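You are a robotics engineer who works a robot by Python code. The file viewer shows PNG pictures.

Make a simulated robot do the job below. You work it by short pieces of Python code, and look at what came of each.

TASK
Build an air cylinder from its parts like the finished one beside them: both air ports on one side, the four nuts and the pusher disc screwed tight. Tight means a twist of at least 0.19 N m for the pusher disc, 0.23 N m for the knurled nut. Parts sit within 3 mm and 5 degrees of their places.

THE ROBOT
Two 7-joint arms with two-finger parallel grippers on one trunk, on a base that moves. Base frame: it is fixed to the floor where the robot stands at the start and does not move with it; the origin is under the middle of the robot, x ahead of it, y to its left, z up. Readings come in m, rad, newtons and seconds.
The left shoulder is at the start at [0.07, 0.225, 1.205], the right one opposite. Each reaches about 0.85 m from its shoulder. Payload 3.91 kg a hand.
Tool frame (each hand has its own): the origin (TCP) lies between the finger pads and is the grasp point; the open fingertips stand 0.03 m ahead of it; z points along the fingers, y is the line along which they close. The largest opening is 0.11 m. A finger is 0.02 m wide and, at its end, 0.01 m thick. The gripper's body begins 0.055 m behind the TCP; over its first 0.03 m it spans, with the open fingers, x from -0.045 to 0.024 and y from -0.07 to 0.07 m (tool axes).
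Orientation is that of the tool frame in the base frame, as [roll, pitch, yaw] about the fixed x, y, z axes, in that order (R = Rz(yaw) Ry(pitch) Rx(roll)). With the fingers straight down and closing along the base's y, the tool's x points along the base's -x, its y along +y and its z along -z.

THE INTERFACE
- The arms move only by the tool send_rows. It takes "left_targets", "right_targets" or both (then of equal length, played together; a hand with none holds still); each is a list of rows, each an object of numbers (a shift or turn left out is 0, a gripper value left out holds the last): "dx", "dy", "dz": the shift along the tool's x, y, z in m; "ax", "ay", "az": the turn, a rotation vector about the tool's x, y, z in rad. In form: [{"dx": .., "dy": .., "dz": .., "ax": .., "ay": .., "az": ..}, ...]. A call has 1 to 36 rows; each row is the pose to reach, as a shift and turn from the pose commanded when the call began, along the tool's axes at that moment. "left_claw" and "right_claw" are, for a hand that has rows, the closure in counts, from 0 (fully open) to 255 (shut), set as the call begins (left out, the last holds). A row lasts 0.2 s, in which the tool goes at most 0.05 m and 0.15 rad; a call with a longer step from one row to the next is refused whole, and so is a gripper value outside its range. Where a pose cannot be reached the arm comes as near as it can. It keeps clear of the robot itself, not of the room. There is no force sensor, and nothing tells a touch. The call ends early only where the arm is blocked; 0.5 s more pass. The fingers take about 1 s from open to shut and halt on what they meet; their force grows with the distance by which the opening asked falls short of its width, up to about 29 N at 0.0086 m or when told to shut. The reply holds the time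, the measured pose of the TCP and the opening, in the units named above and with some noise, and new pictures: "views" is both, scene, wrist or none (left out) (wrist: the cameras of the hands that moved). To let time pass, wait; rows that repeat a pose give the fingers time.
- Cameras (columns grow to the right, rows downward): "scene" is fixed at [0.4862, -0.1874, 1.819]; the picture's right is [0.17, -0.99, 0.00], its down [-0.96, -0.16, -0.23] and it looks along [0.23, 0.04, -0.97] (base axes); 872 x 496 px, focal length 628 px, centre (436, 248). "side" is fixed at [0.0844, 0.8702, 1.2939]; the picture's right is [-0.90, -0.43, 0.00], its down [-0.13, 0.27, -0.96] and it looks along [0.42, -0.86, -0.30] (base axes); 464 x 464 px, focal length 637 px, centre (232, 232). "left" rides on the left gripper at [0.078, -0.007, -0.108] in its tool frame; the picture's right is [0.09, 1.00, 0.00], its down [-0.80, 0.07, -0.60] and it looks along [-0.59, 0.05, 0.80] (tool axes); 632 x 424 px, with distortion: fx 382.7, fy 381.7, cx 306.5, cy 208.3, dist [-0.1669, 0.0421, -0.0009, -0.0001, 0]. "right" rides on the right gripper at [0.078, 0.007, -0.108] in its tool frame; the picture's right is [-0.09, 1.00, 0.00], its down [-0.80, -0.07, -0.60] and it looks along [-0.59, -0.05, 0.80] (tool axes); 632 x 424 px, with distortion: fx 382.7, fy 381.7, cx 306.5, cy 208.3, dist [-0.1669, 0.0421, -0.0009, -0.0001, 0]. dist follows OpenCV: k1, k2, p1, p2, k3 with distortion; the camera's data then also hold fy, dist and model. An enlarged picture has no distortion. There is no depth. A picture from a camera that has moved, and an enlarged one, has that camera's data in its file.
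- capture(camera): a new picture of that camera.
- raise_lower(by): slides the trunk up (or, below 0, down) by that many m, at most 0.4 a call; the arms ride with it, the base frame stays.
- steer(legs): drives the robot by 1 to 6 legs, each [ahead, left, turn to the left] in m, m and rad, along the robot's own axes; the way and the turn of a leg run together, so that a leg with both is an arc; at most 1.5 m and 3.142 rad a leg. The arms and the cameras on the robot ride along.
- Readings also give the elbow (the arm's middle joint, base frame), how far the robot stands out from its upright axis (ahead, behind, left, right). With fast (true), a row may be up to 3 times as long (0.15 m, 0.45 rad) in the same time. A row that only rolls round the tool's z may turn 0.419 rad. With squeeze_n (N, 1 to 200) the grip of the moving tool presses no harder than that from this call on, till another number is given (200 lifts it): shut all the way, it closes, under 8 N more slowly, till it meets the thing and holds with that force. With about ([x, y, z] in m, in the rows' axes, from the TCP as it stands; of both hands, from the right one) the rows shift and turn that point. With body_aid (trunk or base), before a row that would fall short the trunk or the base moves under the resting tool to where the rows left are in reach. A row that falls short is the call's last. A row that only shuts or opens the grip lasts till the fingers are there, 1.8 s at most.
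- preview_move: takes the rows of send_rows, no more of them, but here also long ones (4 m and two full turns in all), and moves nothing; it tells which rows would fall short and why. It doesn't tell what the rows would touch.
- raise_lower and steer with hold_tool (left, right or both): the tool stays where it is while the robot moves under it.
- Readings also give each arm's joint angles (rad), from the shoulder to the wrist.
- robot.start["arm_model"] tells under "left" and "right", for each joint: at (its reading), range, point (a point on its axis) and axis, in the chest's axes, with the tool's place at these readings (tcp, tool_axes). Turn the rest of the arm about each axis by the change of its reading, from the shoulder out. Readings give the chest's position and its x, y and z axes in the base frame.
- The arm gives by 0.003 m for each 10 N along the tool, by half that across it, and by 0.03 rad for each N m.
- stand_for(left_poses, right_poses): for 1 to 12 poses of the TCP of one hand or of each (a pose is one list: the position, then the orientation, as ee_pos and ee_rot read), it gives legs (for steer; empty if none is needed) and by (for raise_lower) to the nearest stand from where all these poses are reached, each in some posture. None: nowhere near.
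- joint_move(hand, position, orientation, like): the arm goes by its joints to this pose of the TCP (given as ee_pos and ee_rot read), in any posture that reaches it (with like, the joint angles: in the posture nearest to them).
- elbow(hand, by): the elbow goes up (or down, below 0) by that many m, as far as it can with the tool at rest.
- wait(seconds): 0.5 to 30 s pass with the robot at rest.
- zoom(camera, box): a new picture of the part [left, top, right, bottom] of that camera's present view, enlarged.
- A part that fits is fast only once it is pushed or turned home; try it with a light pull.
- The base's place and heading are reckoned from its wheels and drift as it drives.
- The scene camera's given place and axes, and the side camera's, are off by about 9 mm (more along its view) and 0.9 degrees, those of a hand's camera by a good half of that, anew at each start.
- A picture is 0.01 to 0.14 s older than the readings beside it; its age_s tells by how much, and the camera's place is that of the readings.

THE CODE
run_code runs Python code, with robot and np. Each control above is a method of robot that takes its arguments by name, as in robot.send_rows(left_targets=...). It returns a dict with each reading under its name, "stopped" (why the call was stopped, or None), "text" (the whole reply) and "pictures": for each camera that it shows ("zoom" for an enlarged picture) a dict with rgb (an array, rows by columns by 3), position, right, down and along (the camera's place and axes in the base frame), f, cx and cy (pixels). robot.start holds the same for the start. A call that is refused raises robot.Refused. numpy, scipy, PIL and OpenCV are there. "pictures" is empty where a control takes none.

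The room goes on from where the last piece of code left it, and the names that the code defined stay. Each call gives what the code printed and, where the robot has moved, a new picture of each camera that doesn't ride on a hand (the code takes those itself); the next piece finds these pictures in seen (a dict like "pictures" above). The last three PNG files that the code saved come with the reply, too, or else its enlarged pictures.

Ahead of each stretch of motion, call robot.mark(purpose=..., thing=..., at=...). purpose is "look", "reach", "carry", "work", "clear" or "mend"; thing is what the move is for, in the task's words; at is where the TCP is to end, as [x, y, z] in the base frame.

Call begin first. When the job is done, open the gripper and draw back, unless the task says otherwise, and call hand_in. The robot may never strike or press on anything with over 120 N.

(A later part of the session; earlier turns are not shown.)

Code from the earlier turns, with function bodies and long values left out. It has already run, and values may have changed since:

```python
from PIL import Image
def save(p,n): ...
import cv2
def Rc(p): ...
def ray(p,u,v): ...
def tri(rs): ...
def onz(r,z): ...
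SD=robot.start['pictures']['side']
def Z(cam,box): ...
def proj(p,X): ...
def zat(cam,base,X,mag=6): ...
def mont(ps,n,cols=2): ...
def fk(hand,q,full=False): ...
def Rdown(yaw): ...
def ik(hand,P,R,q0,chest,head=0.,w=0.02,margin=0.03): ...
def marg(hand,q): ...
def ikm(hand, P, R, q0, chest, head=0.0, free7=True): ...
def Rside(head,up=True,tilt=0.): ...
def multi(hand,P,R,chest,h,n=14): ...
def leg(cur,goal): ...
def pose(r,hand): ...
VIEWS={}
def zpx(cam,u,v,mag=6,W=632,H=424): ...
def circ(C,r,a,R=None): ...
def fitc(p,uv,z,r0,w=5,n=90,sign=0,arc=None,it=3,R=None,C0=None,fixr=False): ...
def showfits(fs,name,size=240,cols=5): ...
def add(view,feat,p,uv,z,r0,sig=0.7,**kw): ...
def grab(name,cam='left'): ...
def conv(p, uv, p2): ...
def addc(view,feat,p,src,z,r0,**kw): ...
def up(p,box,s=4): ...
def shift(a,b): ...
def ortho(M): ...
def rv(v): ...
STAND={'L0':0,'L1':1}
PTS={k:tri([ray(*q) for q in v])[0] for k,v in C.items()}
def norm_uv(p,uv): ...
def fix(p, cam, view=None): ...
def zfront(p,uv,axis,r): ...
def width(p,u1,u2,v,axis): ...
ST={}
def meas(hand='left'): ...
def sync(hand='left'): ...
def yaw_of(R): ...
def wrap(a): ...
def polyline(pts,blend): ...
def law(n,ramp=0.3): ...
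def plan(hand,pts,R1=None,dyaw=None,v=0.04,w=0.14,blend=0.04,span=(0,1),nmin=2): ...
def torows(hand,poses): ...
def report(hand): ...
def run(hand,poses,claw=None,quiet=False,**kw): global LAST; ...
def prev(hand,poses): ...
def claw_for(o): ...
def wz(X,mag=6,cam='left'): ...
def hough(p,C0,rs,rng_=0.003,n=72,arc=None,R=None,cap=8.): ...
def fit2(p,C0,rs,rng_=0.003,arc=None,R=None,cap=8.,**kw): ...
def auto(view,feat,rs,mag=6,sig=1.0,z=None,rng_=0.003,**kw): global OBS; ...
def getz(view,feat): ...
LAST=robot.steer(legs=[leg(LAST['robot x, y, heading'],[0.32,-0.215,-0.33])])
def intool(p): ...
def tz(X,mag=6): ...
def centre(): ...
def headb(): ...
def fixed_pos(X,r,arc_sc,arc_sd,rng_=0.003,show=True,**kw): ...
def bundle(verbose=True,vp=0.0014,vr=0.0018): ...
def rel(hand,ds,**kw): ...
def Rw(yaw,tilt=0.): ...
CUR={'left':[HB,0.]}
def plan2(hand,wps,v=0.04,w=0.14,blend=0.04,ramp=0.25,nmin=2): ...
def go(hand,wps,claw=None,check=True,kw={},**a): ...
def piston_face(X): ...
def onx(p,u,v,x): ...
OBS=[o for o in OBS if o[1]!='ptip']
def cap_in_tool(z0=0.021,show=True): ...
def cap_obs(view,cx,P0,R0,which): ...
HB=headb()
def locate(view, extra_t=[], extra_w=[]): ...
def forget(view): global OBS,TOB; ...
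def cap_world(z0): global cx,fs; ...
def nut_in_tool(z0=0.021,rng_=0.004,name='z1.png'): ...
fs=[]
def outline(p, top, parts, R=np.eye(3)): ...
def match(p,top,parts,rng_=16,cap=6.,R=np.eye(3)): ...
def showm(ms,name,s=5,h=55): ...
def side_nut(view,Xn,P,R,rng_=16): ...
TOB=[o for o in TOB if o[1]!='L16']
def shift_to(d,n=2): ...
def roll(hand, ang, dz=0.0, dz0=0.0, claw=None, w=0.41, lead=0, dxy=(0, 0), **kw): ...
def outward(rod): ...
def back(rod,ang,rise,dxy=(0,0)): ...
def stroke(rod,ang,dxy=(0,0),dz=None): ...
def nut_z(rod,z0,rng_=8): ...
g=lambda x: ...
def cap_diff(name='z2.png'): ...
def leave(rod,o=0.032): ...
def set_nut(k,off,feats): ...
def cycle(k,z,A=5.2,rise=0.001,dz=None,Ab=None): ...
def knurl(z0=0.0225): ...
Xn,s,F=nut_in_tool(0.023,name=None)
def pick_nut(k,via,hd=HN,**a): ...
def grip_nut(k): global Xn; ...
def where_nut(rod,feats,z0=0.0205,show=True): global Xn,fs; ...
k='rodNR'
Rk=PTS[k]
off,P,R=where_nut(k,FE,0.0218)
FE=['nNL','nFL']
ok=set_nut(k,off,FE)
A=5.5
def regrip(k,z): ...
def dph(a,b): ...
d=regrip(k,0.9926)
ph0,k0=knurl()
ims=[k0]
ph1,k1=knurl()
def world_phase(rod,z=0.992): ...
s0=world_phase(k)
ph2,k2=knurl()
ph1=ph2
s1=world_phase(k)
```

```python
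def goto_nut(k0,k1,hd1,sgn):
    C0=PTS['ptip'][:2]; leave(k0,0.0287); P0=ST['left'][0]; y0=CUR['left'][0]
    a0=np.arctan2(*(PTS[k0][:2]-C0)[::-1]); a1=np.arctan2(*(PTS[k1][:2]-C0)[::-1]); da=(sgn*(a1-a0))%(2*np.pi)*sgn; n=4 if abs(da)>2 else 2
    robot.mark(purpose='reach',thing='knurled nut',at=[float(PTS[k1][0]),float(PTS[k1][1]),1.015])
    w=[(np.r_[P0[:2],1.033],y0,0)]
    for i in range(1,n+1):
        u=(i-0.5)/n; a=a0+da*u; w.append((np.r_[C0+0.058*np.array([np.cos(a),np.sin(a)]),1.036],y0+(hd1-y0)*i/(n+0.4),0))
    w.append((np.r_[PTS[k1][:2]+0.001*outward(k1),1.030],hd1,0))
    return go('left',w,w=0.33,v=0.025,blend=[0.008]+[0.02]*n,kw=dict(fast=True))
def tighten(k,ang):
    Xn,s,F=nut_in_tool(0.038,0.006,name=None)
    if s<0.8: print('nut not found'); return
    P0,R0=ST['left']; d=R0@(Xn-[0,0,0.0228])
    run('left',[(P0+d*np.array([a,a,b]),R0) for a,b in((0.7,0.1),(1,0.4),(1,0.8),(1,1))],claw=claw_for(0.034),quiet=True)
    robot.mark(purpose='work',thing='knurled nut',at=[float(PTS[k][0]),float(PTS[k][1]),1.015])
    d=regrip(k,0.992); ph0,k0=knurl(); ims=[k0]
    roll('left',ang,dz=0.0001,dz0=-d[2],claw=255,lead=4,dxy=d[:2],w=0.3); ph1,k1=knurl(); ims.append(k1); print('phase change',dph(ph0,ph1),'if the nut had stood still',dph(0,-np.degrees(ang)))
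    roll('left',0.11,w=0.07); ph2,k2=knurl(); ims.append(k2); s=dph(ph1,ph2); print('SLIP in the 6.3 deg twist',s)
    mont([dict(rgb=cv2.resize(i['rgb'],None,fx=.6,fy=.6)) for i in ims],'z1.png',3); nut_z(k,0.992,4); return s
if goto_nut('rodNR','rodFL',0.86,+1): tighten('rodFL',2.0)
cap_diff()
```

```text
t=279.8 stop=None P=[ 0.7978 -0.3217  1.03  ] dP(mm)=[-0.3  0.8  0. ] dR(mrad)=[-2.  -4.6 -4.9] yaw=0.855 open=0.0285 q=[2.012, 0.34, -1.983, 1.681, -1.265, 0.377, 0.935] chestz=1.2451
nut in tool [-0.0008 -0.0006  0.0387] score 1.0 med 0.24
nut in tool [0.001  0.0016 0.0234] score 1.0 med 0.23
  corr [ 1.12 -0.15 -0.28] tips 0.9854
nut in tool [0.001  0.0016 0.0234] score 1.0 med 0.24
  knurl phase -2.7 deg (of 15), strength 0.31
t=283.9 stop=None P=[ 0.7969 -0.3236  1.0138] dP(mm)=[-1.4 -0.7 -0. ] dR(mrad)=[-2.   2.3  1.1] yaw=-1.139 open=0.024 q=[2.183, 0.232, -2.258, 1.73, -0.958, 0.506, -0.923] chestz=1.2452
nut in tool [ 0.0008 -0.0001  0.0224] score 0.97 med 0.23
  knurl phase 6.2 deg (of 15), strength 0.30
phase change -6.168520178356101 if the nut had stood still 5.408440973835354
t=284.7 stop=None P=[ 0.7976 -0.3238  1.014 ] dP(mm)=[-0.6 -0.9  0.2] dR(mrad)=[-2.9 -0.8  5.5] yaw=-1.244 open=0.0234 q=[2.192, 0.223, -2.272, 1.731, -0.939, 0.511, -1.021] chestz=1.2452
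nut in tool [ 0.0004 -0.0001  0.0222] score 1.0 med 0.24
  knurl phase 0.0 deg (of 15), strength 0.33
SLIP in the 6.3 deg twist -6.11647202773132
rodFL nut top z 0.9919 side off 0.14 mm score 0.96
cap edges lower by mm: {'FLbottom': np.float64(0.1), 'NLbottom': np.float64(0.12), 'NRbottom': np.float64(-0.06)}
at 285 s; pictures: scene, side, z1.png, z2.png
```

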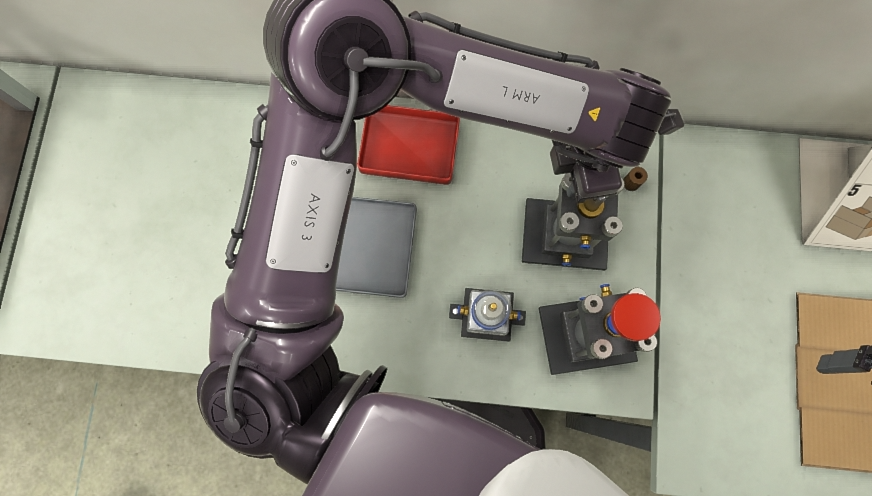

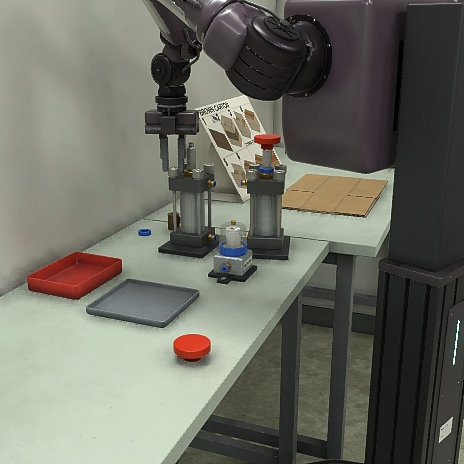

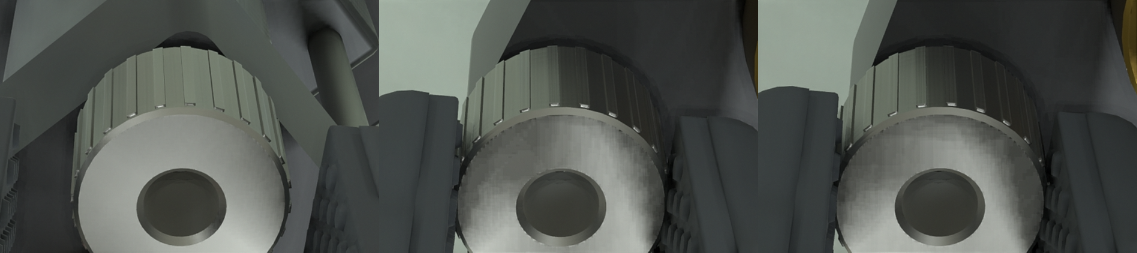

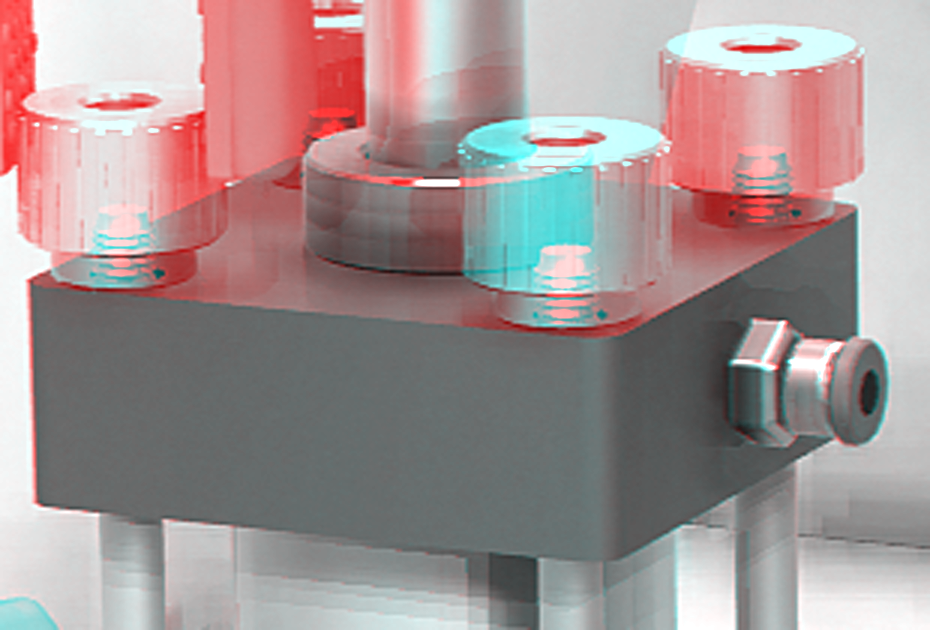

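```python
s=None
if goto_nut('rodFL','rodNL',2.42,+1): s=tighten('rodNL',3.0)
if s is not None and s<-5:
    if goto_nut('rodNL','rodFR',-0.6,-1): s=tighten('rodFR',2.1)
cap_diff()
```

```text
t=289.0 stop=None P=[ 0.7369 -0.3269  1.0307] dP(mm)=[-0.5 -0.3  0.7] dR(mrad)=[-0.6  0.2 -1.2] yaw=2.419 open=0.0286 q=[2.004, 0.344, -1.894, 1.861, -1.288, 0.337, 2.686] chestz=1.2452
nut in tool [-0.0002  0.0001  0.0388] score 0.98 med 0.01
nut in tool [-0.0001 -0.0001  0.0228] score 0.99 med 0.24
  corr [ 0.01 -0.05  0.13] tips 0.9848
nut in tool [-0.0001 -0.0001  0.0228] score 0.99 med 0.24
  knurl phase -1.2 deg (of 15), strength 0.48
t=294.8 stop=None P=[ 0.7382 -0.3262  1.0142] dP(mm)=[0.5 0.5 0.2] dR(mrad)=[-5.9  2.3 -0.8] yaw=-0.581 open=0.0237 q=[2.292, 0.187, -2.276, 1.92, -0.826, 0.492, -0.145] chestz=1.2451
nut in tool [ 0.0009 -0.0001  0.0225] score 0.87 med 0.25
  knurl phase -0.8 deg (of 15), strength 0.27
phase change 0.4216748116565636 if the nut had stood still -6.887338539246969
t=295.4 stop=None P=[ 0.7369 -0.328   1.0145] dP(mm)=[-0.8 -1.4  0.4] dR(mrad)=[-2.5 -1.9  7.4] yaw=-0.683 open=0.0238 q=[2.302, 0.175, -2.285, 1.922, -0.813, 0.496, -0.237] chestz=1.2446
nut in tool [ 0.0004 -0.0002  0.0224] score 0.86 med 0.25
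  knurl phase -6.2 deg (of 15), strength 0.28
SLIP in the 6.3 deg twist -5.482544230882983
rodNL nut top z 0.9920 side off 0.13 mm score 0.87
t=298.9 stop=None P=[ 0.803  -0.3838  1.0292] dP(mm)=[ 0.8 -0.7 -0.8] dR(mrad)=[-2.3 -4.9 -6.1] yaw=-0.606 open=0.0288 q=[2.122, 0.079, -2.176, 1.511, -1.04, 0.574, -0.417] chestz=1.2447
nut in tool [-0.0006 -0.      0.0366] score 1.0 med 0.23
nut in tool [ 0.0005 -0.0009  0.0233] score 0.86 med 0.25
  corr [ 0.54  0.28 -0.18] tips 0.9853
nut in tool [ 0.0005 -0.0009  0.0233] score 0.9 med 0.25
  knurl phase 2.6 deg (of 15), strength 0.43
t=303.3 stop=None P=[ 0.8037 -0.3828  1.0151] dP(mm)=[ 1.4 -0.4 -0.8] dR(mrad)=[-7.1 -0.1 -2.8] yaw=-2.703 open=0.0237 q=[2.187, 0.024, -2.318, 1.55, -0.843, 0.623, -2.409] chestz=1.2467
nut in tool [ 0.0021 -0.0002  0.0239] score 0.99 med 0.24
  knurl phase 4.1 deg (of 15), strength 0.26
phase change 1.437882525579079 if the nut had stood still -0.3211369774728894
t=304.0 stop=None P=[ 0.8017 -0.3823  1.0162] dP(mm)=[-0.5  0.1  0.3] dR(mrad)=[-7.8 -0.1  8.1] yaw=-2.802 open=0.0237 q=[2.199, 0.016, -2.335, 1.553, -0.817, 0.632, -2.494] chestz=1.2467
nut in tool [ 0.0017 -0.0001  0.0237] score 0.99 med 0.24
  knurl phase -1.4 deg (of 15), strength 0.25
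SLIP in the 6.3 deg twist -5.437184117279676
rodFR nut top z 0.9923 side off 0.09 mm score 0.51
cap edges lower by mm: {'FLbottom': np.float64(0.16), 'NLbottom': np.float64(0.24), 'NRbottom': np.float64(-0.02)}
at 304 s; pictures: scene, side, z1.png, z2.png
```

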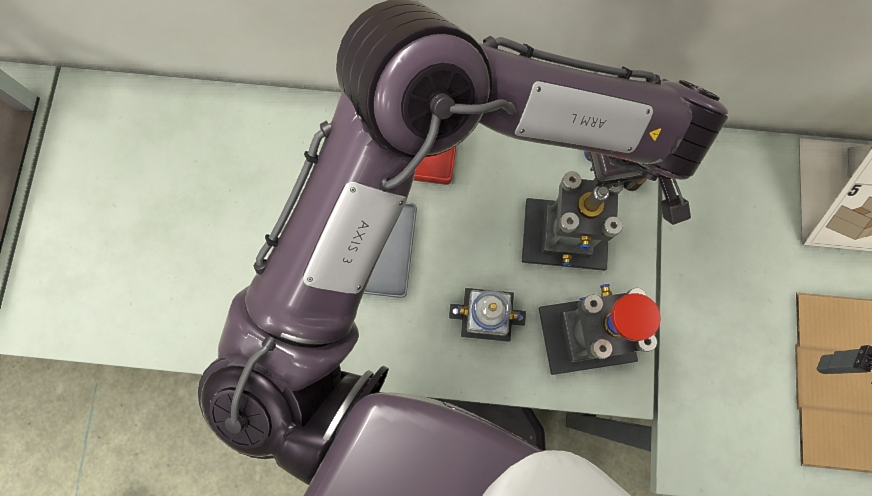

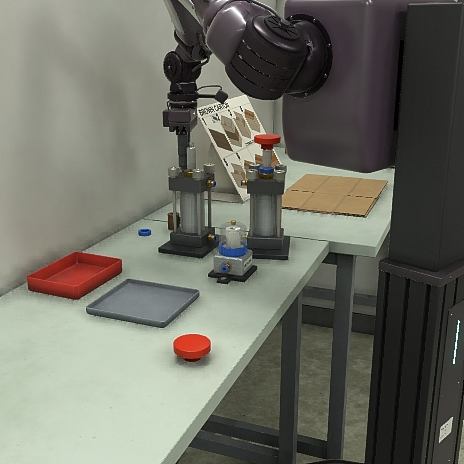

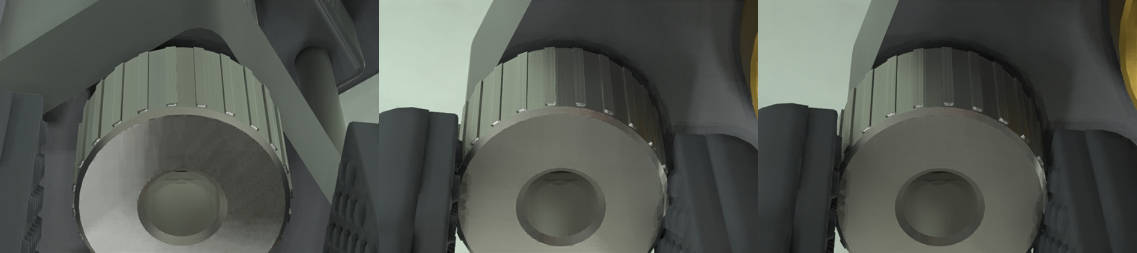

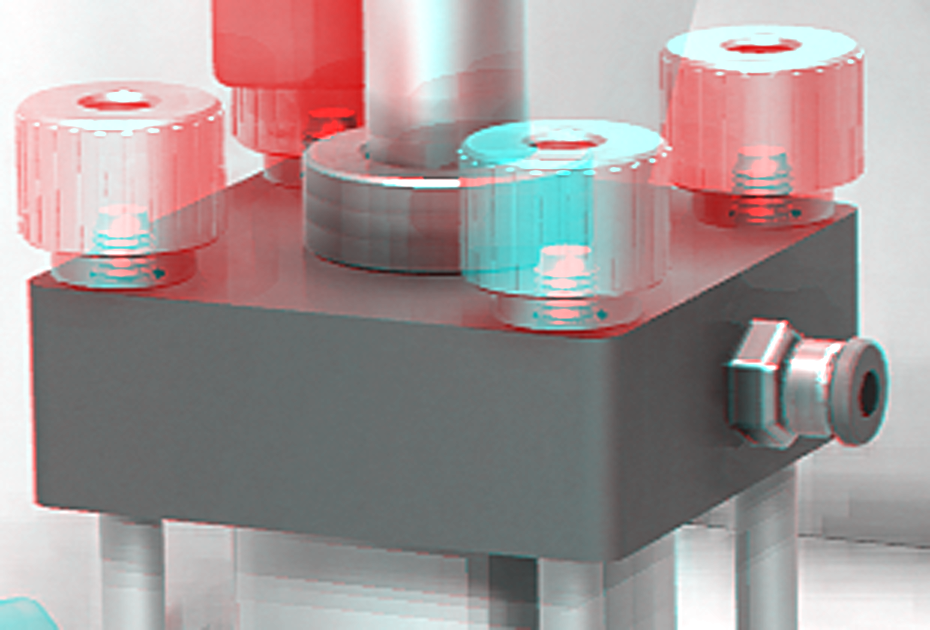

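```python
def retorque(k,step=0.21,nmax=8):
    Xn,s,F=nut_in_tool(0.038,0.006,name=None)
    if s<0.8: print('nut not found'); return
    P0,R0=ST['left']; d=R0@(Xn-[0,0,0.0228])
    run('left',[(P0+d*np.array([a,a,b]),R0) for a,b in((0.7,0.1),(1,0.4),(1,0.8),(1,1))],claw=claw_for(0.034))
    robot.mark(purpose='work',thing='knurled nut',at=[float(PTS[k][0]),float(PTS[k][1]),1.015])
    d=regrip(k,0.992); ph,k0=knurl(); tot=0
    for i in range(nmax):
        y=yaw_of(meas()[1])
        if i==0: roll('left',step,dz0=-d[2],claw=255,lead=4,dxy=d[:2],w=0.12)
        else: roll('left',step,w=0.12)
        dy=np.degrees(wrap(y-yaw_of(meas()[1]))); ph2,k2=knurl(); turned=(ph2-ph+dy+1.5)%15-1.5; ph=ph2; tot+=turned; print('  hand %.1f deg, NUT turned %.1f, total %.1f'%(dy,turned,tot))
        if turned<3: break
    mont([dict(rgb=cv2.resize(i['rgb'],None,fx=.5,fy=.5)) for i in (k0,k2)],'z1.png',2); return tot
if goto_nut('rodFR','rodNR',1.2,-1): retorque('rodNR')
cap_diff()
```

```text
t=308.6 stop=None P=[ 0.741  -0.3882  1.0289] dP(mm)=[-0.5 -1.  -1.1] dR(mrad)=[ 2.7 -0.8 -0.5] yaw=1.199 open=0.0285 q=[2.026, 0.133, -1.95, 1.649, -1.222, 0.422, 1.475] chestz=1.2435
nut in tool [ 0.0005 -0.      0.0374] score 1.0 med 0.24
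t=309.6 stop=None P=[ 0.7416 -0.3863  1.0149] dP(mm)=[-0.1  0.3 -0.5] dR(mrad)=[3.8 0.4 2.2] yaw=1.202 open=0.0344 q=[2.009, 0.127, -1.976, 1.653, -1.192, 0.403, 1.482] chestz=1.2446
nut in tool [-0.0009 -0.0003  0.0232] score 1.0 med 0.24
  corr [-0.33 -0.42 -0.12] tips 0.9852
nut in tool [-0.0008 -0.0003  0.0232] score 1.0 med 0.24
  knurl phase 5.8 deg (of 15), strength 0.30
t=311.6 stop=None P=[ 0.742  -0.3877  1.0134] dP(mm)=[ 0.6 -0.7 -1.9] dR(mrad)=[-0.4  3.2 14. ] yaw=1.004 open=0.0235 q=[2.023, 0.124, -1.997, 1.658, -1.164, 0.415, 1.295] chestz=1.2446
nut in tool [-0.0005 -0.0001  0.0227] score 1.0 med 0.24
  knurl phase -3.8 deg (of 15), strength 0.31
  hand 11.4 deg, NUT turned 1.7, total 1.7
cap edges lower by mm: {'FLbottom': np.float64(0.16), 'NLbottom': np.float64(0.22), 'NRbottom': np.float64(-0.06)}
at 312 s; pictures: scene, side, z1.png, z2.png
```

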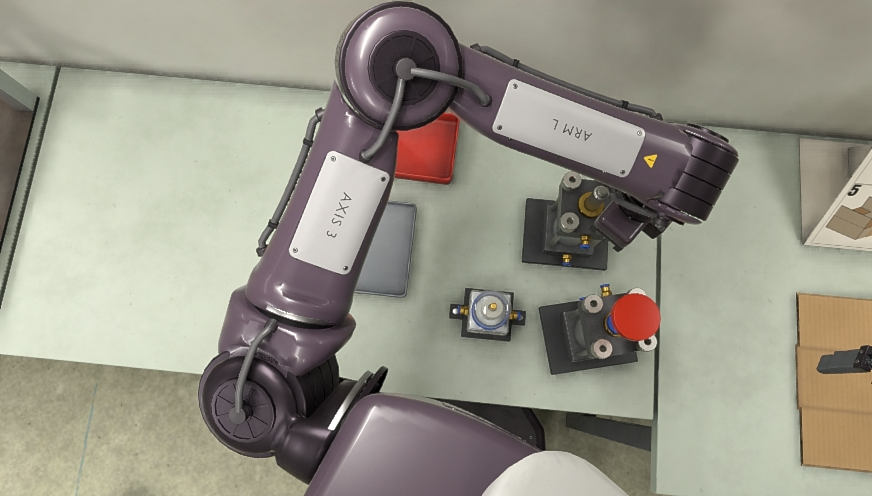

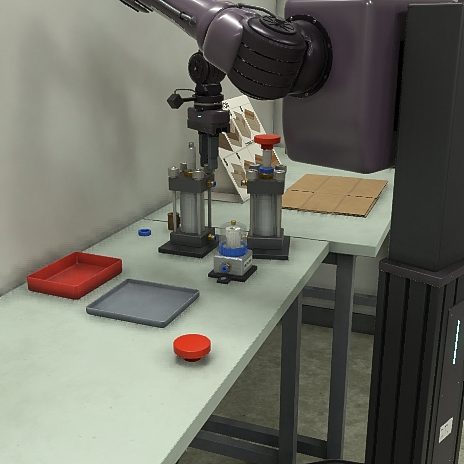

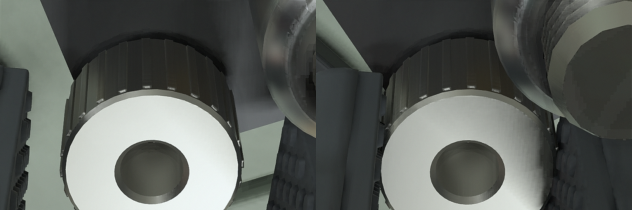

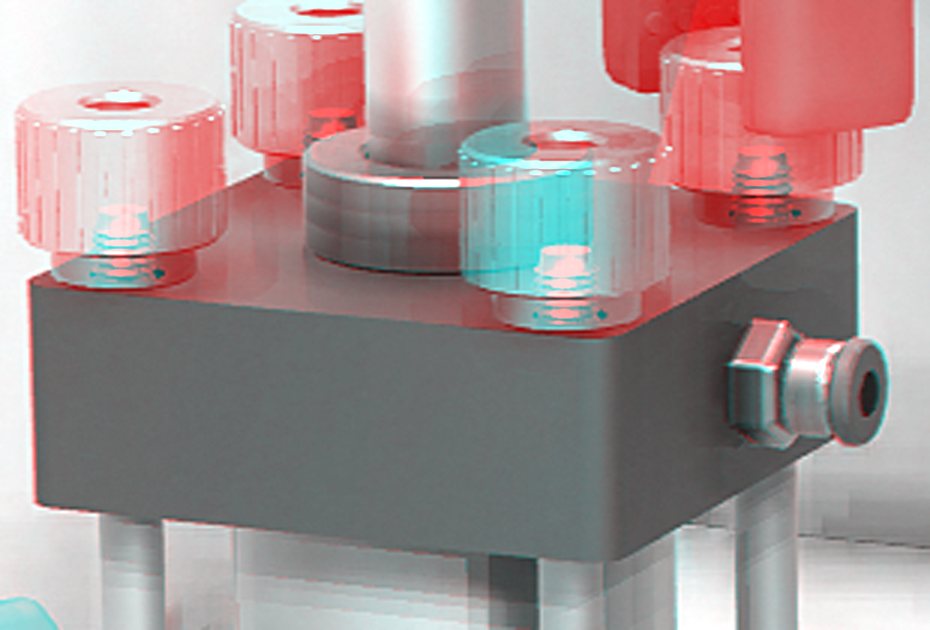

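```python
if goto_nut('rodNR','rodFL',1.2,+1): retorque('rodFL')
# reach to the ring
RG=PTS['ring']; print(RG); ch=np.array(LAST['chest position']); hh=LAST['robot x, y, heading'][2]
for hd_,tl in((2.55,0.2),(2.55,0.3),(2.9,0.2),(2.55,0.12)):
    for zz in(0,-0.03):
        q,ep,er=ik('left',[RG[0],RG[1],0.836],Rw(hd_,tl),np.array([1.6,0.1,-2.1,1.0,-1.0,0.3,2.3]),ch+[0,0,zz],hh,w=0.005); print(hd_,tl,zz,np.round(q,2),round(ep,4))
```

```text
t=314.9 stop=None P=[ 0.7978 -0.3233  1.0313] dP(mm)=[-0.4 -0.8  1.3] dR(mrad)=[-0.3 -2.  -1.9] yaw=1.198 open=0.0289 q=[2.068, 0.316, -2.054, 1.696, -1.194, 0.424, 1.314] chestz=1.2458
nut in tool [0.0008 0.0007 0.0386] score 1.0 med 0.24
t=316.0 stop=None P=[ 0.7965 -0.3236  1.0145] dP(mm)=[-2.5 -1.6  0.3] dR(mrad)=[2.1 0.7 0.4] yaw=1.200 open=0.0345 q=[2.035, 0.312, -2.066, 1.691, -1.176, 0.394, 1.314] chestz=1.2458
nut in tool [-0.0003  0.0002  0.0219] score 1.0 med 0.23
  corr [ 0.04 -0.18  0.74] tips 0.9839
nut in tool [-0.0003  0.0002  0.022 ] score 1.0 med 0.24
  knurl phase 4.4 deg (of 15), strength 0.41
t=318.2 stop=None P=[ 0.7981 -0.3236  1.0139] dP(mm)=[-1.  -1.5 -1.1] dR(mrad)=[-2.2  3.   0.2] yaw=0.990 open=0.024 q=[2.051, 0.309, -2.089, 1.691, -1.152, 0.41, 1.108] chestz=1.2463
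nut in tool [-0.001  -0.0001  0.0225] score 1.0 med 0.23
  knurl phase -7.1 deg (of 15), strength 0.34
  hand 12.0 deg, NUT turned 0.5, total 0.5
[ 0.9205 -0.3854  0.8114]
2.55 0.2 0 [ 1.52  0.04 -2.16  0.91 -0.9   0.17  2.33] 0.0
2.55 0.2 -0.03 [ 1.59  0.07 -2.14  0.99 -0.94  0.18  2.35] 0.0
2.55 0.3 0 [ 1.54  0.11 -2.16  1.06 -0.81  0.04  2.38] 0.0
2.55 0.3 -0.03 [ 1.6   0.14 -2.14  1.13 -0.86  0.05  2.4 ] 0.0
2.9 0.2 0 [ 1.52 -0.02 -2.2   0.87 -0.95  0.17  2.69] 0.0
2.9 0.2 -0.03 [ 1.59  0.01 -2.17  0.94 -0.99  0.18  2.71] 0.0
2.55 0.12 0 [ 1.5  -0.04 -2.19  0.76 -0.97  0.3   2.27] 0.0
2.55 0.12 -0.03 [ 1.57 -0.01 -2.16  0.84 -1.01  0.3   2.29] 0.0
at 318 s; pictures: scene, side, z1.png
```

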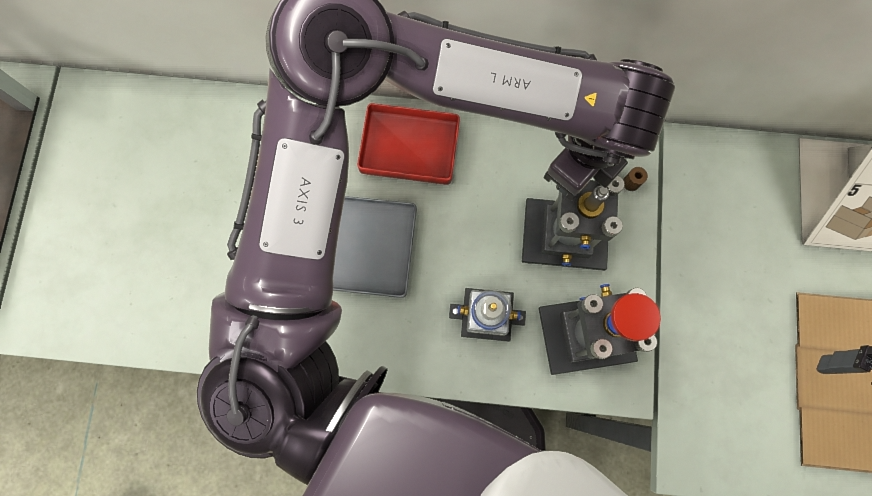

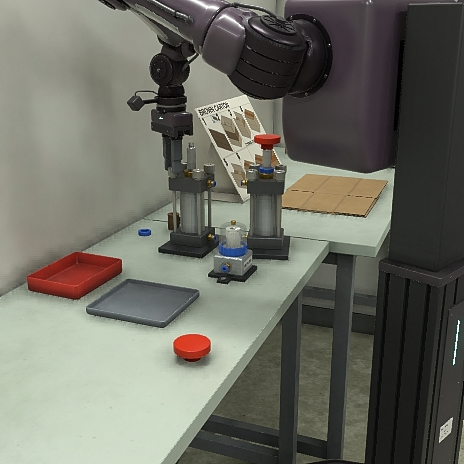

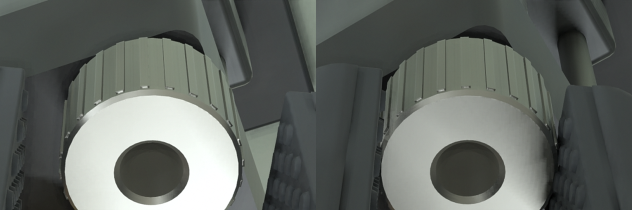

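```python
p10=fix(VIEWS['L10']['p'],'left','L10'); p7=fix(VIEWS['L7']['p'],'left','L7')
for uv in[(585,2),(540,135),(480,280)]: print(onz(ray(p10,*uv),0.8025))
for uv in[(470,2),(300,92),(175,160)]: print(onz(ray(p7,*uv),0.8025))
pt=intool(VIEWS['L0']['p'])
for uv in[(68,256),(573,284),(23,332),(615,358)]:
    o,d=ray(pt,*uv); print(uv,o+d*(0.024-o[0])/d[0])
def hand_pts():
    bx=lambda x,y,z:[[a,b,c] for a in np.linspace(*x,3) for b in np.linspace(*y,5) for c in np.linspace(*z,3)]
    return {'body':np.array(bx((-.024,.024),(-.06,.06),(-.1,-.055))),'lump':np.array(bx((-.045,-.024),(-.018,.018),(-.095,-.055))),'cam':np.array(bx((.062,.11),(-.025,.012),(-.135,-.098))),
            'wrist':np.array([[0.055*np.cos(a),0.055*np.sin(a),z] for a in np.linspace(0,6.2,16) for z in(-.16,-.22)])}
HP=hand_pts(); nb=np.array([np.cos(HB),np.sin(HB)]); tb=np.array([-np.sin(HB),np.cos(HB)]); BC=centre()
def clear(P,R):
    out={}
    for k,v in HP.items():
        X=P+v@R.T; wall=(0.989-0.072*(X[:,1]+0.385)-X[:,0]).min()
        q=np.stack([(X[:,:2]-BC[:2])@nb,(X[:,:2]-BC[:2])@tb],1); dxy=np.linalg.norm(np.maximum(np.abs(q)-0.043,0),axis=1); dcy=np.hypot(dxy,np.maximum(X[:,2]-0.993,0)).min()
        out[k]=(round(wall*1000),round(dcy*1000))
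    return out
for hd_,tl in((2.0,0.2),(2.15,0.2),(2.25,0.2),(2.35,0.15),(-2.6,0.15),(-2.45,0.15)): print(hd_,tl,clear(np.array([RG[0],RG[1],0.836]),Rw(hd_,tl)))
```

```text
[ 0.9879 -0.3507  0.8025]
[ 1.0002 -0.4863  0.8025]
[ 1.022  -0.7672  0.8025]
[ 0.9763 -0.1549  0.8025]
[ 0.9887 -0.3245  0.8025]
[ 0.9961 -0.4942  0.8025]
(68, 256) [ 0.024  -0.0537 -0.0561]
(573, 284) [ 0.024   0.0543 -0.0549]
(23, 332) [ 0.024  -0.053  -0.0746]
(615, 358) [ 0.024   0.0526 -0.0742]
2.0 0.2 {'body': (8, 34), 'lump': (40, 90), 'cam': (85, 44), 'wrist': (25, 39)}
2.15 0.2 {'body': (10, 32), 'lump': (37, 92), 'cam': (97, 26), 'wrist': (29, 36)}
2.25 0.2 {'body': (12, 31), 'lump': (35, 94), 'cam': (105, 13), 'wrist': (32, 32)}
2.35 0.15 {'body': (13, 35), 'lump': (31, 99), 'cam': (109, 2), 'wrist': (30, 35)}
-2.6 0.15 {'body': (27, 43), 'lump': (28, 106), 'cam': (125, 34), 'wrist': (36, 32)}
-2.45 0.15 {'body': (21, 39), 'lump': (28, 103), 'cam': (116, 48), 'wrist': (33, 32)}
at 318 s; pictures: none, as the robot has not moved
```

```python
leave('rodFL',0.0287); P0=ST['left'][0]; y0=CUR['left'][0]
HR,TR=2.1,0.15; hv=np.array([np.cos(HR),np.sin(HR),0]); G=RG+hv*0.0265*np.sin(TR); G[2]=0.8347
robot.mark(purpose='reach',thing='blue ring',at=[float(x) for x in G])
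wps=[(P0+[0,0,0.02],y0,0),([0.85,-0.315,1.04],1.6,0.05),([G[0]-0.006,G[1]+0.004,0.99],HR,TR),([G[0]-0.003,G[1],0.865],HR,TR)]
ps,_=plan2('left',wps,v=0.03,blend=[0.01,0.03,0.04])
for P,R in ps[::2]+ps[-1:]: print(np.round(P,3),clear(P,R))
go('left',wps,v=0.03,blend=[0.01,0.03,0.04])
p=grab('L17'); STAND['L17']=2; save(p,'l.png')
def ring_in_tool(z0,rng_=0.005):
    Rr=Rw(0,TR).T; X=np.array([0,0,0.0265])+Rr[:,2]*(0.0265-z0); zt=tz(X,3.2); s,Cc,r=hough(zt,X,(0.0154,0.0162),rng_,cap=4,R=Rr); F=fitc(zt,None,None,r,C0=Cc,w=2,n=180,R=Rr)
    Xr=zt['position']+(F['C']-zt['position'])*0.01577/F['r']; print('ring in tool',Xr,'score',round(s,2),'med',round(F['med'],2)); showfits([('ring',F)],'z1.png',size=300,cols=1); return Xr,s
Xr,s=ring_in_tool(0.054); P,R=meas(); print(P+R@Xr,RG)
```

```text
[ 0.797 -0.323  1.018] {'body': (125, 80), 'lump': (187, 80), 'cam': (111, 130), 'wrist': (132, 185)}
[ 0.81  -0.321  1.035] {'body': (110, 97), 'lump': (170, 98), 'cam': (110, 149), 'wrist': (119, 203)}
[ 0.832 -0.318  1.038] {'body': (87, 100), 'lump': (139, 101), 'cam': (112, 153), 'wrist': (95, 205)}
[ 0.857 -0.323  1.034] {'body': (67, 95), 'lump': (109, 101), 'cam': (116, 145), 'wrist': (72, 200)}
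[ 0.889 -0.354  1.009] {'body': (35, 68), 'lump': (70, 97), 'cam': (106, 112), 'wrist': (48, 172)}
[ 0.912 -0.378  0.967] {'body': (15, 39), 'lump': (44, 95), 'cam': (99, 64), 'wrist': (32, 132)}
[ 0.914 -0.38   0.912] {'body': (13, 30), 'lump': (42, 90), 'cam': (97, 31), 'wrist': (30, 80)}
[ 0.915 -0.382  0.869] {'body': (13, 30), 'lump': (41, 89), 'cam': (96, 30), 'wrist': (29, 46)}
[ 0.916 -0.382  0.865] {'body': (12, 30), 'lump': (41, 89), 'cam': (96, 30), 'wrist': (29, 44)}
t=322.7 stop=None P=[ 0.9171 -0.3793  0.8639] dP(mm)=[ 1.5  2.6 -1.1] dR(mrad)=[-1.8  3.7 -2.6] yaw=2.098 open=0.0289 q=[1.578, 0.106, -2.098, 0.977, -0.969, 0.253, 1.841] chestz=1.2468
ring in tool [0.0004 0.0008 0.0556] score 0.98 med 0.25
[ 0.9215 -0.3859  0.8088] [ 0.9205 -0.3854  0.8114]
at 323 s; pictures: scene, side, l.png, z1.png
```

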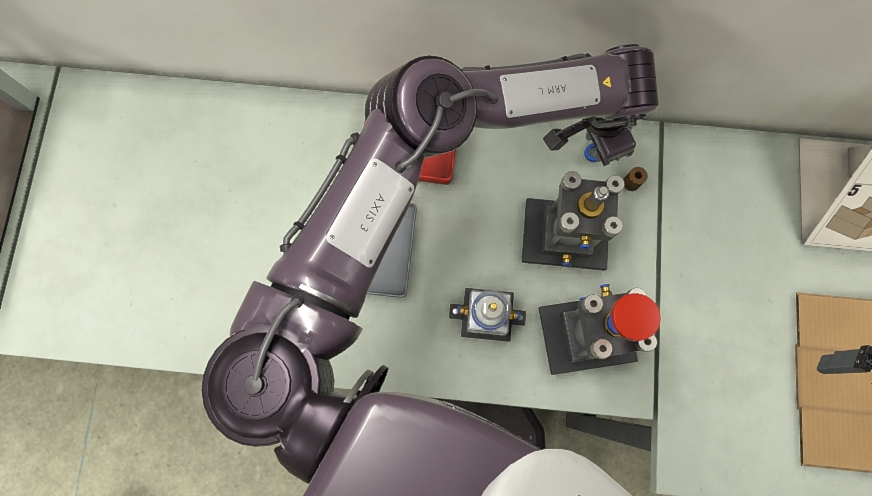

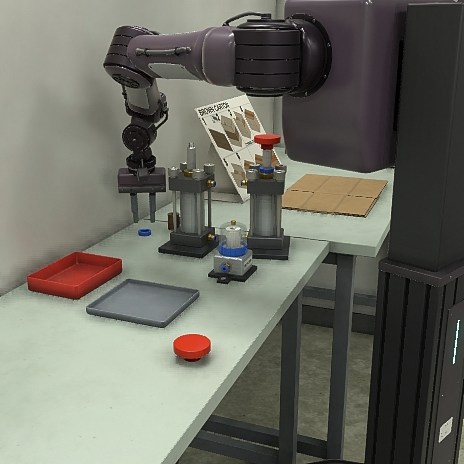

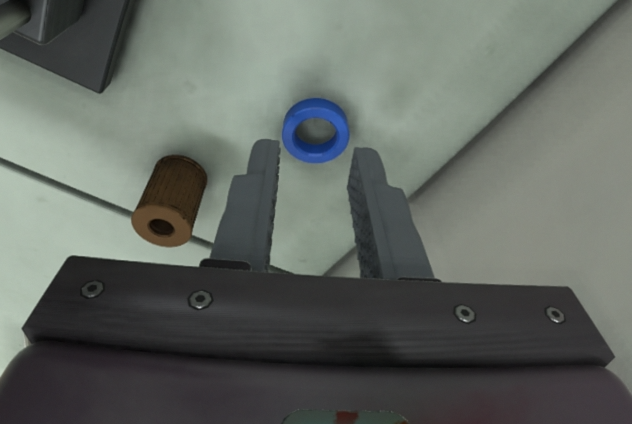

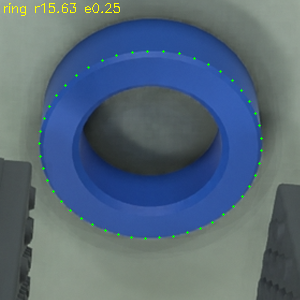

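```python
P0,R0=ST['left']; Xe=Xr+(intool(VIEWS['L0']['p'])['position']-Xr)*0.006; d=R0@(Xe-[-0.0004,0,0.0245]); print(Xe,d)
run('left',[(P0+d*np.array([a,a,b]),R0) for a,b in((0.3,0.04),(0.6,0.18),(0.9,0.5),(1,0.82),(1,0.96),(1,1))],claw=claw_for(0.046))
Xr,s=ring_in_tool(0.0245)
zs=zat('side',fix(SD,'side'),RG+[0,0,0.01]); Image.fromarray(up(zs,(130,150,340,300),4)).save('z2.png')
zf=fix(zs,'side'); P,R=meas(); print([np.round((proj(zf,P+R@[0,y,0.03])[0]-[130,150])*4) for y in(-0.028,0.028)])
```

```text
[0.0008 0.0007 0.0547] [ 0.0023 -0.0025 -0.03  ]
t=324.1 stop=None P=[ 0.9195 -0.385   0.836 ] dP(mm)=[ 1.8 -0.5  1. ] dR(mrad)=[ 2.4  2.7 -3.1] yaw=2.097 open=0.0462 q=[1.51, 0.051, -2.121, 0.864, -0.937, 0.265, 1.81] chestz=1.2468
ring in tool [0.0018 0.0008 0.0271] score 0.98 med 0.24
[array([699., 451.]), array([146., 465.])]
at 324 s; pictures: scene, side, z1.png, z2.png
```

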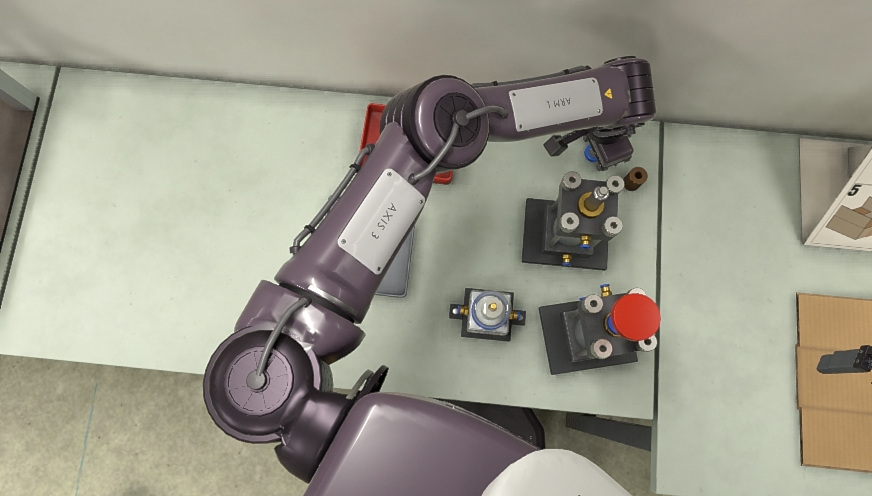

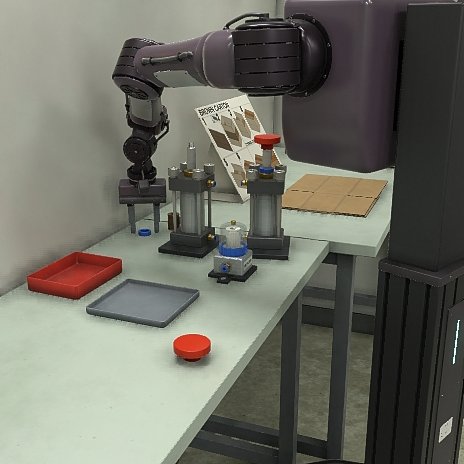

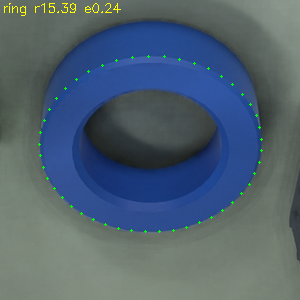

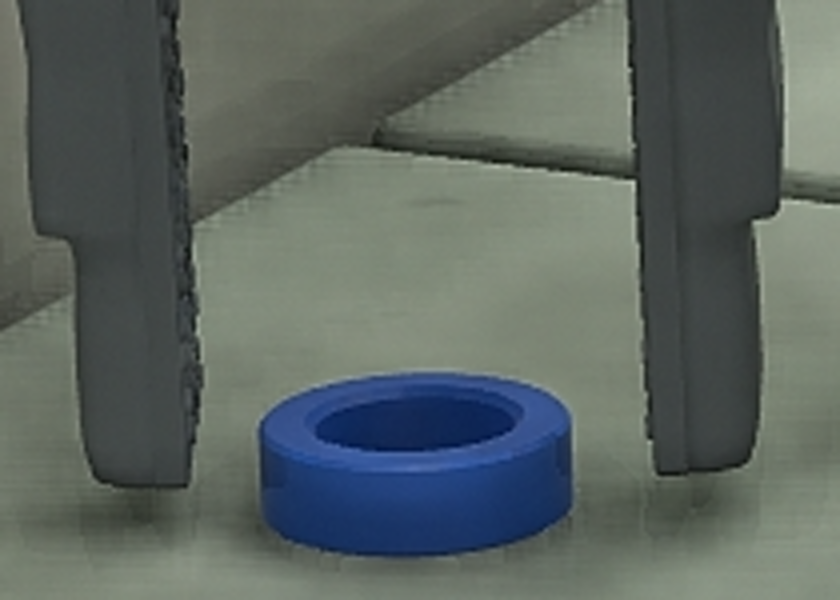

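```python
P0,R0=ST['left']; d=R0@np.array([0.0019,0.0007,0.0033]); print(d)
run('left',[(P0+d*0.7,R0)]+[(P0+d,R0)]*4,claw=255)
Xr,s=ring_in_tool(0.0238)
zs=zat('side',fix(SD,'side'),RG+[0,0,0.01]); Image.fromarray(up(zs,(130,150,340,300),4)).save('z2.png')
```

```text
[-0.0001  0.0015 -0.0035]
t=325.2 stop=None P=[ 0.9196 -0.3853  0.831 ] dP(mm)=[ 2.  -2.4 -0.5] dR(mrad)=[-0.8 -0.  -3.8] yaw=2.096 open=0.0301 q=[1.499, 0.052, -2.121, 0.86, -0.93, 0.26, 1.808] chestz=1.2469
ring in tool [-0.0025  0.0002  0.0272] score 0.92 med 0.28
at 325 s; pictures: scene, side, z1.png, z2.png
```

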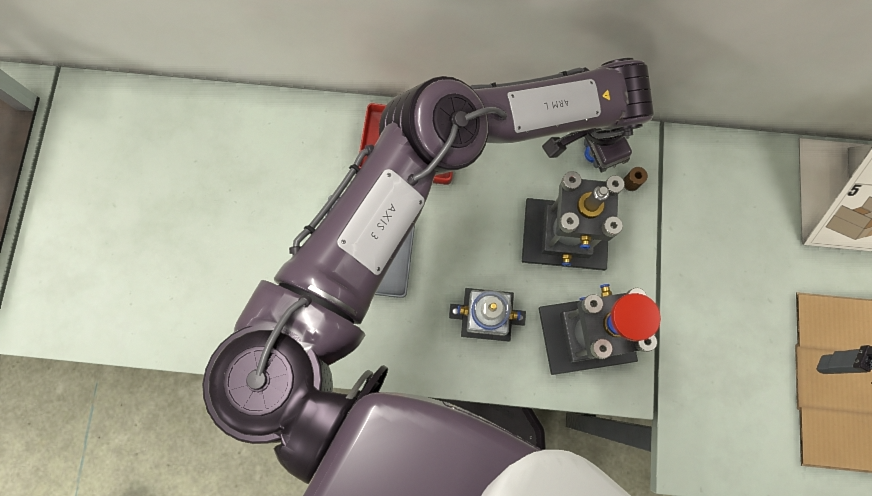

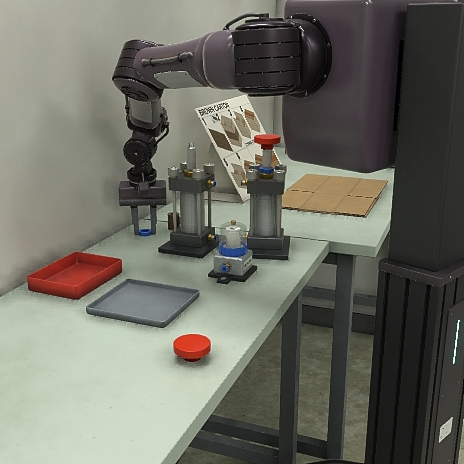

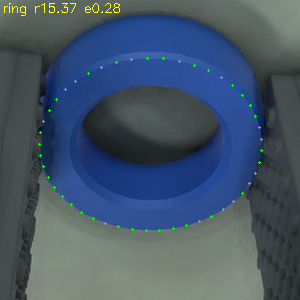

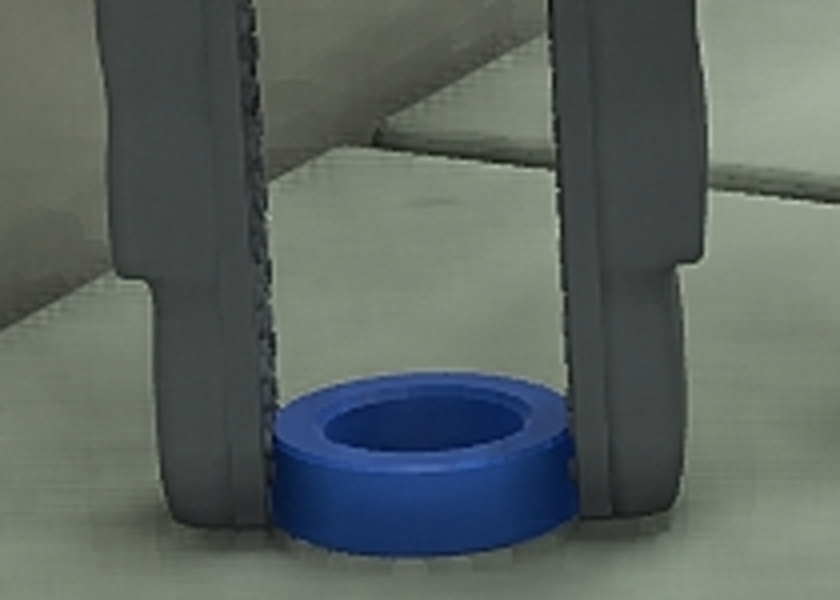

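```python
PT=PTS['ptip']; H2=HB+np.pi/2; h2=np.array([np.cos(H2),np.sin(H2),0]); ST['left']=(np.r_[G[:2],0.835],ST['left'][1])
Q=PT+h2*0.004
robot.mark(purpose='carry',thing='blue ring',at=[float(Q[0]),float(Q[1]),1.016])
go('left',[([G[0]-0.003,G[1]+0.002,0.98],HR,TR),([0.875,-0.368,1.10],1.95,TR),([Q[0],Q[1],1.10],H2,TR),([Q[0],Q[1],1.084],H2,TR)],v=0.035,blend=[0.05,0.04,0.012])
p=grab('L18'); STAND['L18']=2; save(p,'l.png')
zs=zat('side',fix(SD,'side'),PT+[0,0,0.0]); Image.fromarray(up(zs,(140,150,330,300),4)).save('z2.png')
Xr,s=ring_in_tool(0.0238)
```

```text
t=328.4 stop=None P=[ 0.7697 -0.3531  1.0787] dP(mm)=[ 0.4 -1.5 -5.3] dR(mrad)=[ 0.1 -3.3 -1.2] yaw=1.636 open=0.0301 q=[2.107, 0.387, -1.909, 1.794, -1.176, 0.414, 1.847] chestz=1.2457
ring in tool [-0.0024  0.0003  0.0271] score 0.99 med 0.26
at 328 s; pictures: scene, side, l.png, z2.png, z1.png
```

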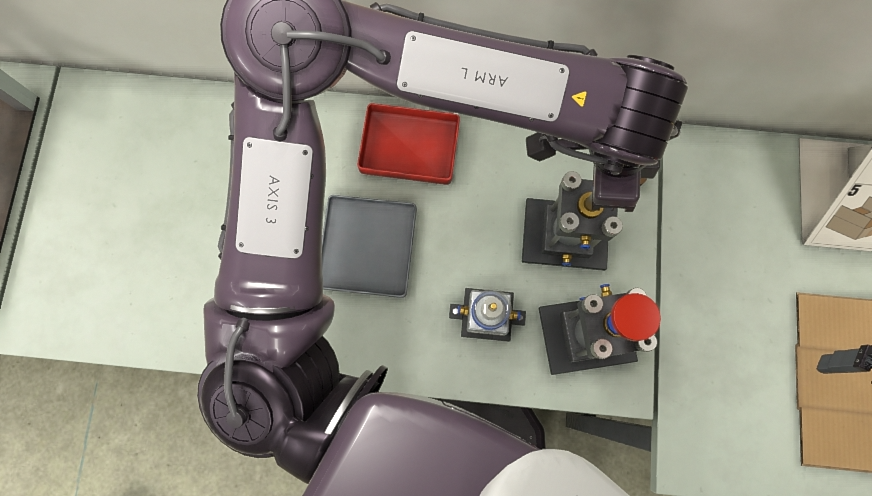

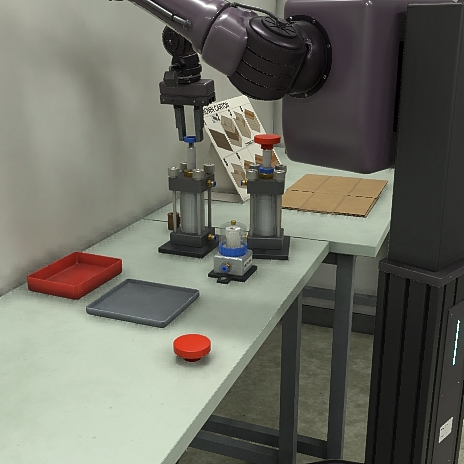

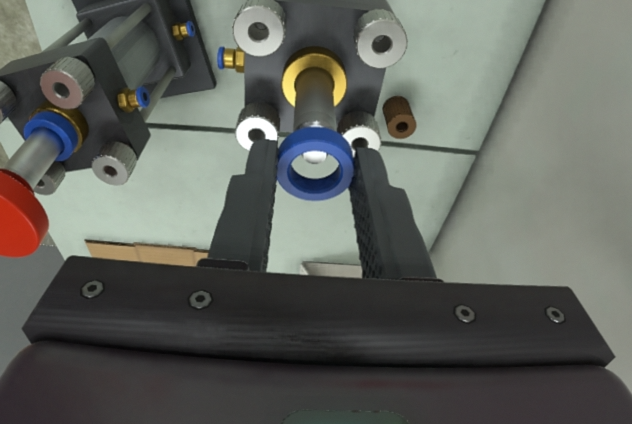

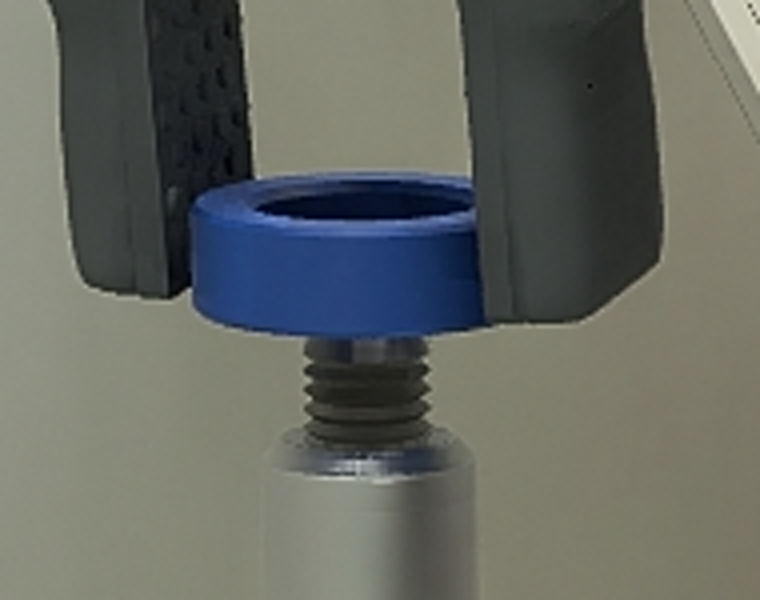

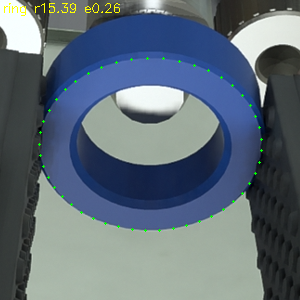

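```python
RING=[('c',0.0154,0,1),('c',0.0158,0.0088,0),('c',0.0107,0,1),('v',0.016,0.002,0.008,12)]
def where_ring():
    global fs
    Rr=Rw(0,TR).T; X=np.array([-0.0005,0,0.024]); zt=tz(X,3.2); F=fit2(zt,X,(0.0153,0.0155),0.003,cap=4,R=Rr); Xr=zt['position']+(F['C']-zt['position'])*0.0154/F['r']; print('ring in tool',Xr,F['score'])
    forget('tmp'); p=fix(grab('tmp'),'left'); fs=[]
    for k in('nNL','nFL','fin_nutFL'):
        u,v=proj(p,PTS[k])[0]
        if not(15<u<615 and 15<v<255): continue
        F=auto('tmp',k,(0.005,0.0052),rng_=0.004,cap=4,sig=3)
        if F['score']<0.8: OBS.pop()
    P,R=locate('tmp'); X=P+R@Xr; z=zat('side',fix(SD,'side'),X); m=match(fix(z,'side'),X,RING,12); TOB.append(('side','tmp',z,m['uv'],Xr,1.0)); P,R=locate('tmp'); forget('tmp'); showm([m],'z1.png',4,70)
    X=P+R@Xr; print('TCP',P,'ring top',X,'off mm',np.round((X-PTS['ptip'])*1000,2),m['score']); return X
Xw=where_ring()
zw=fix(wz(PTS['ptip']),'left')
```

```text
ring in tool [-0.0006 -0.      0.0239] 0.9951003764191179
tmp nNL moved mm [-0.01 -0.3   0.  ] r 5.11 score 0.98
tmp nFL moved mm [-0.07 -0.46  0.  ] r 5.12 score 0.99
tmp fin_nutFL moved mm [-0.16 -0.35  0.  ] r 5.11 score 0.99
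tmp corr [ 0.   0.   0.2  0.1  0.4 -0.1] maxres 0.3
tmp corr [-0.2  0.3  0.4  0.3  0.6  0.3] maxres 6.2
TCP [ 0.77   -0.3525  1.079 ] ring top [ 0.7703 -0.3566  1.0554] off mm [ 0.7  -1.   11.05] 0.8665022375069509
at 328 s; pictures: z1.png
```

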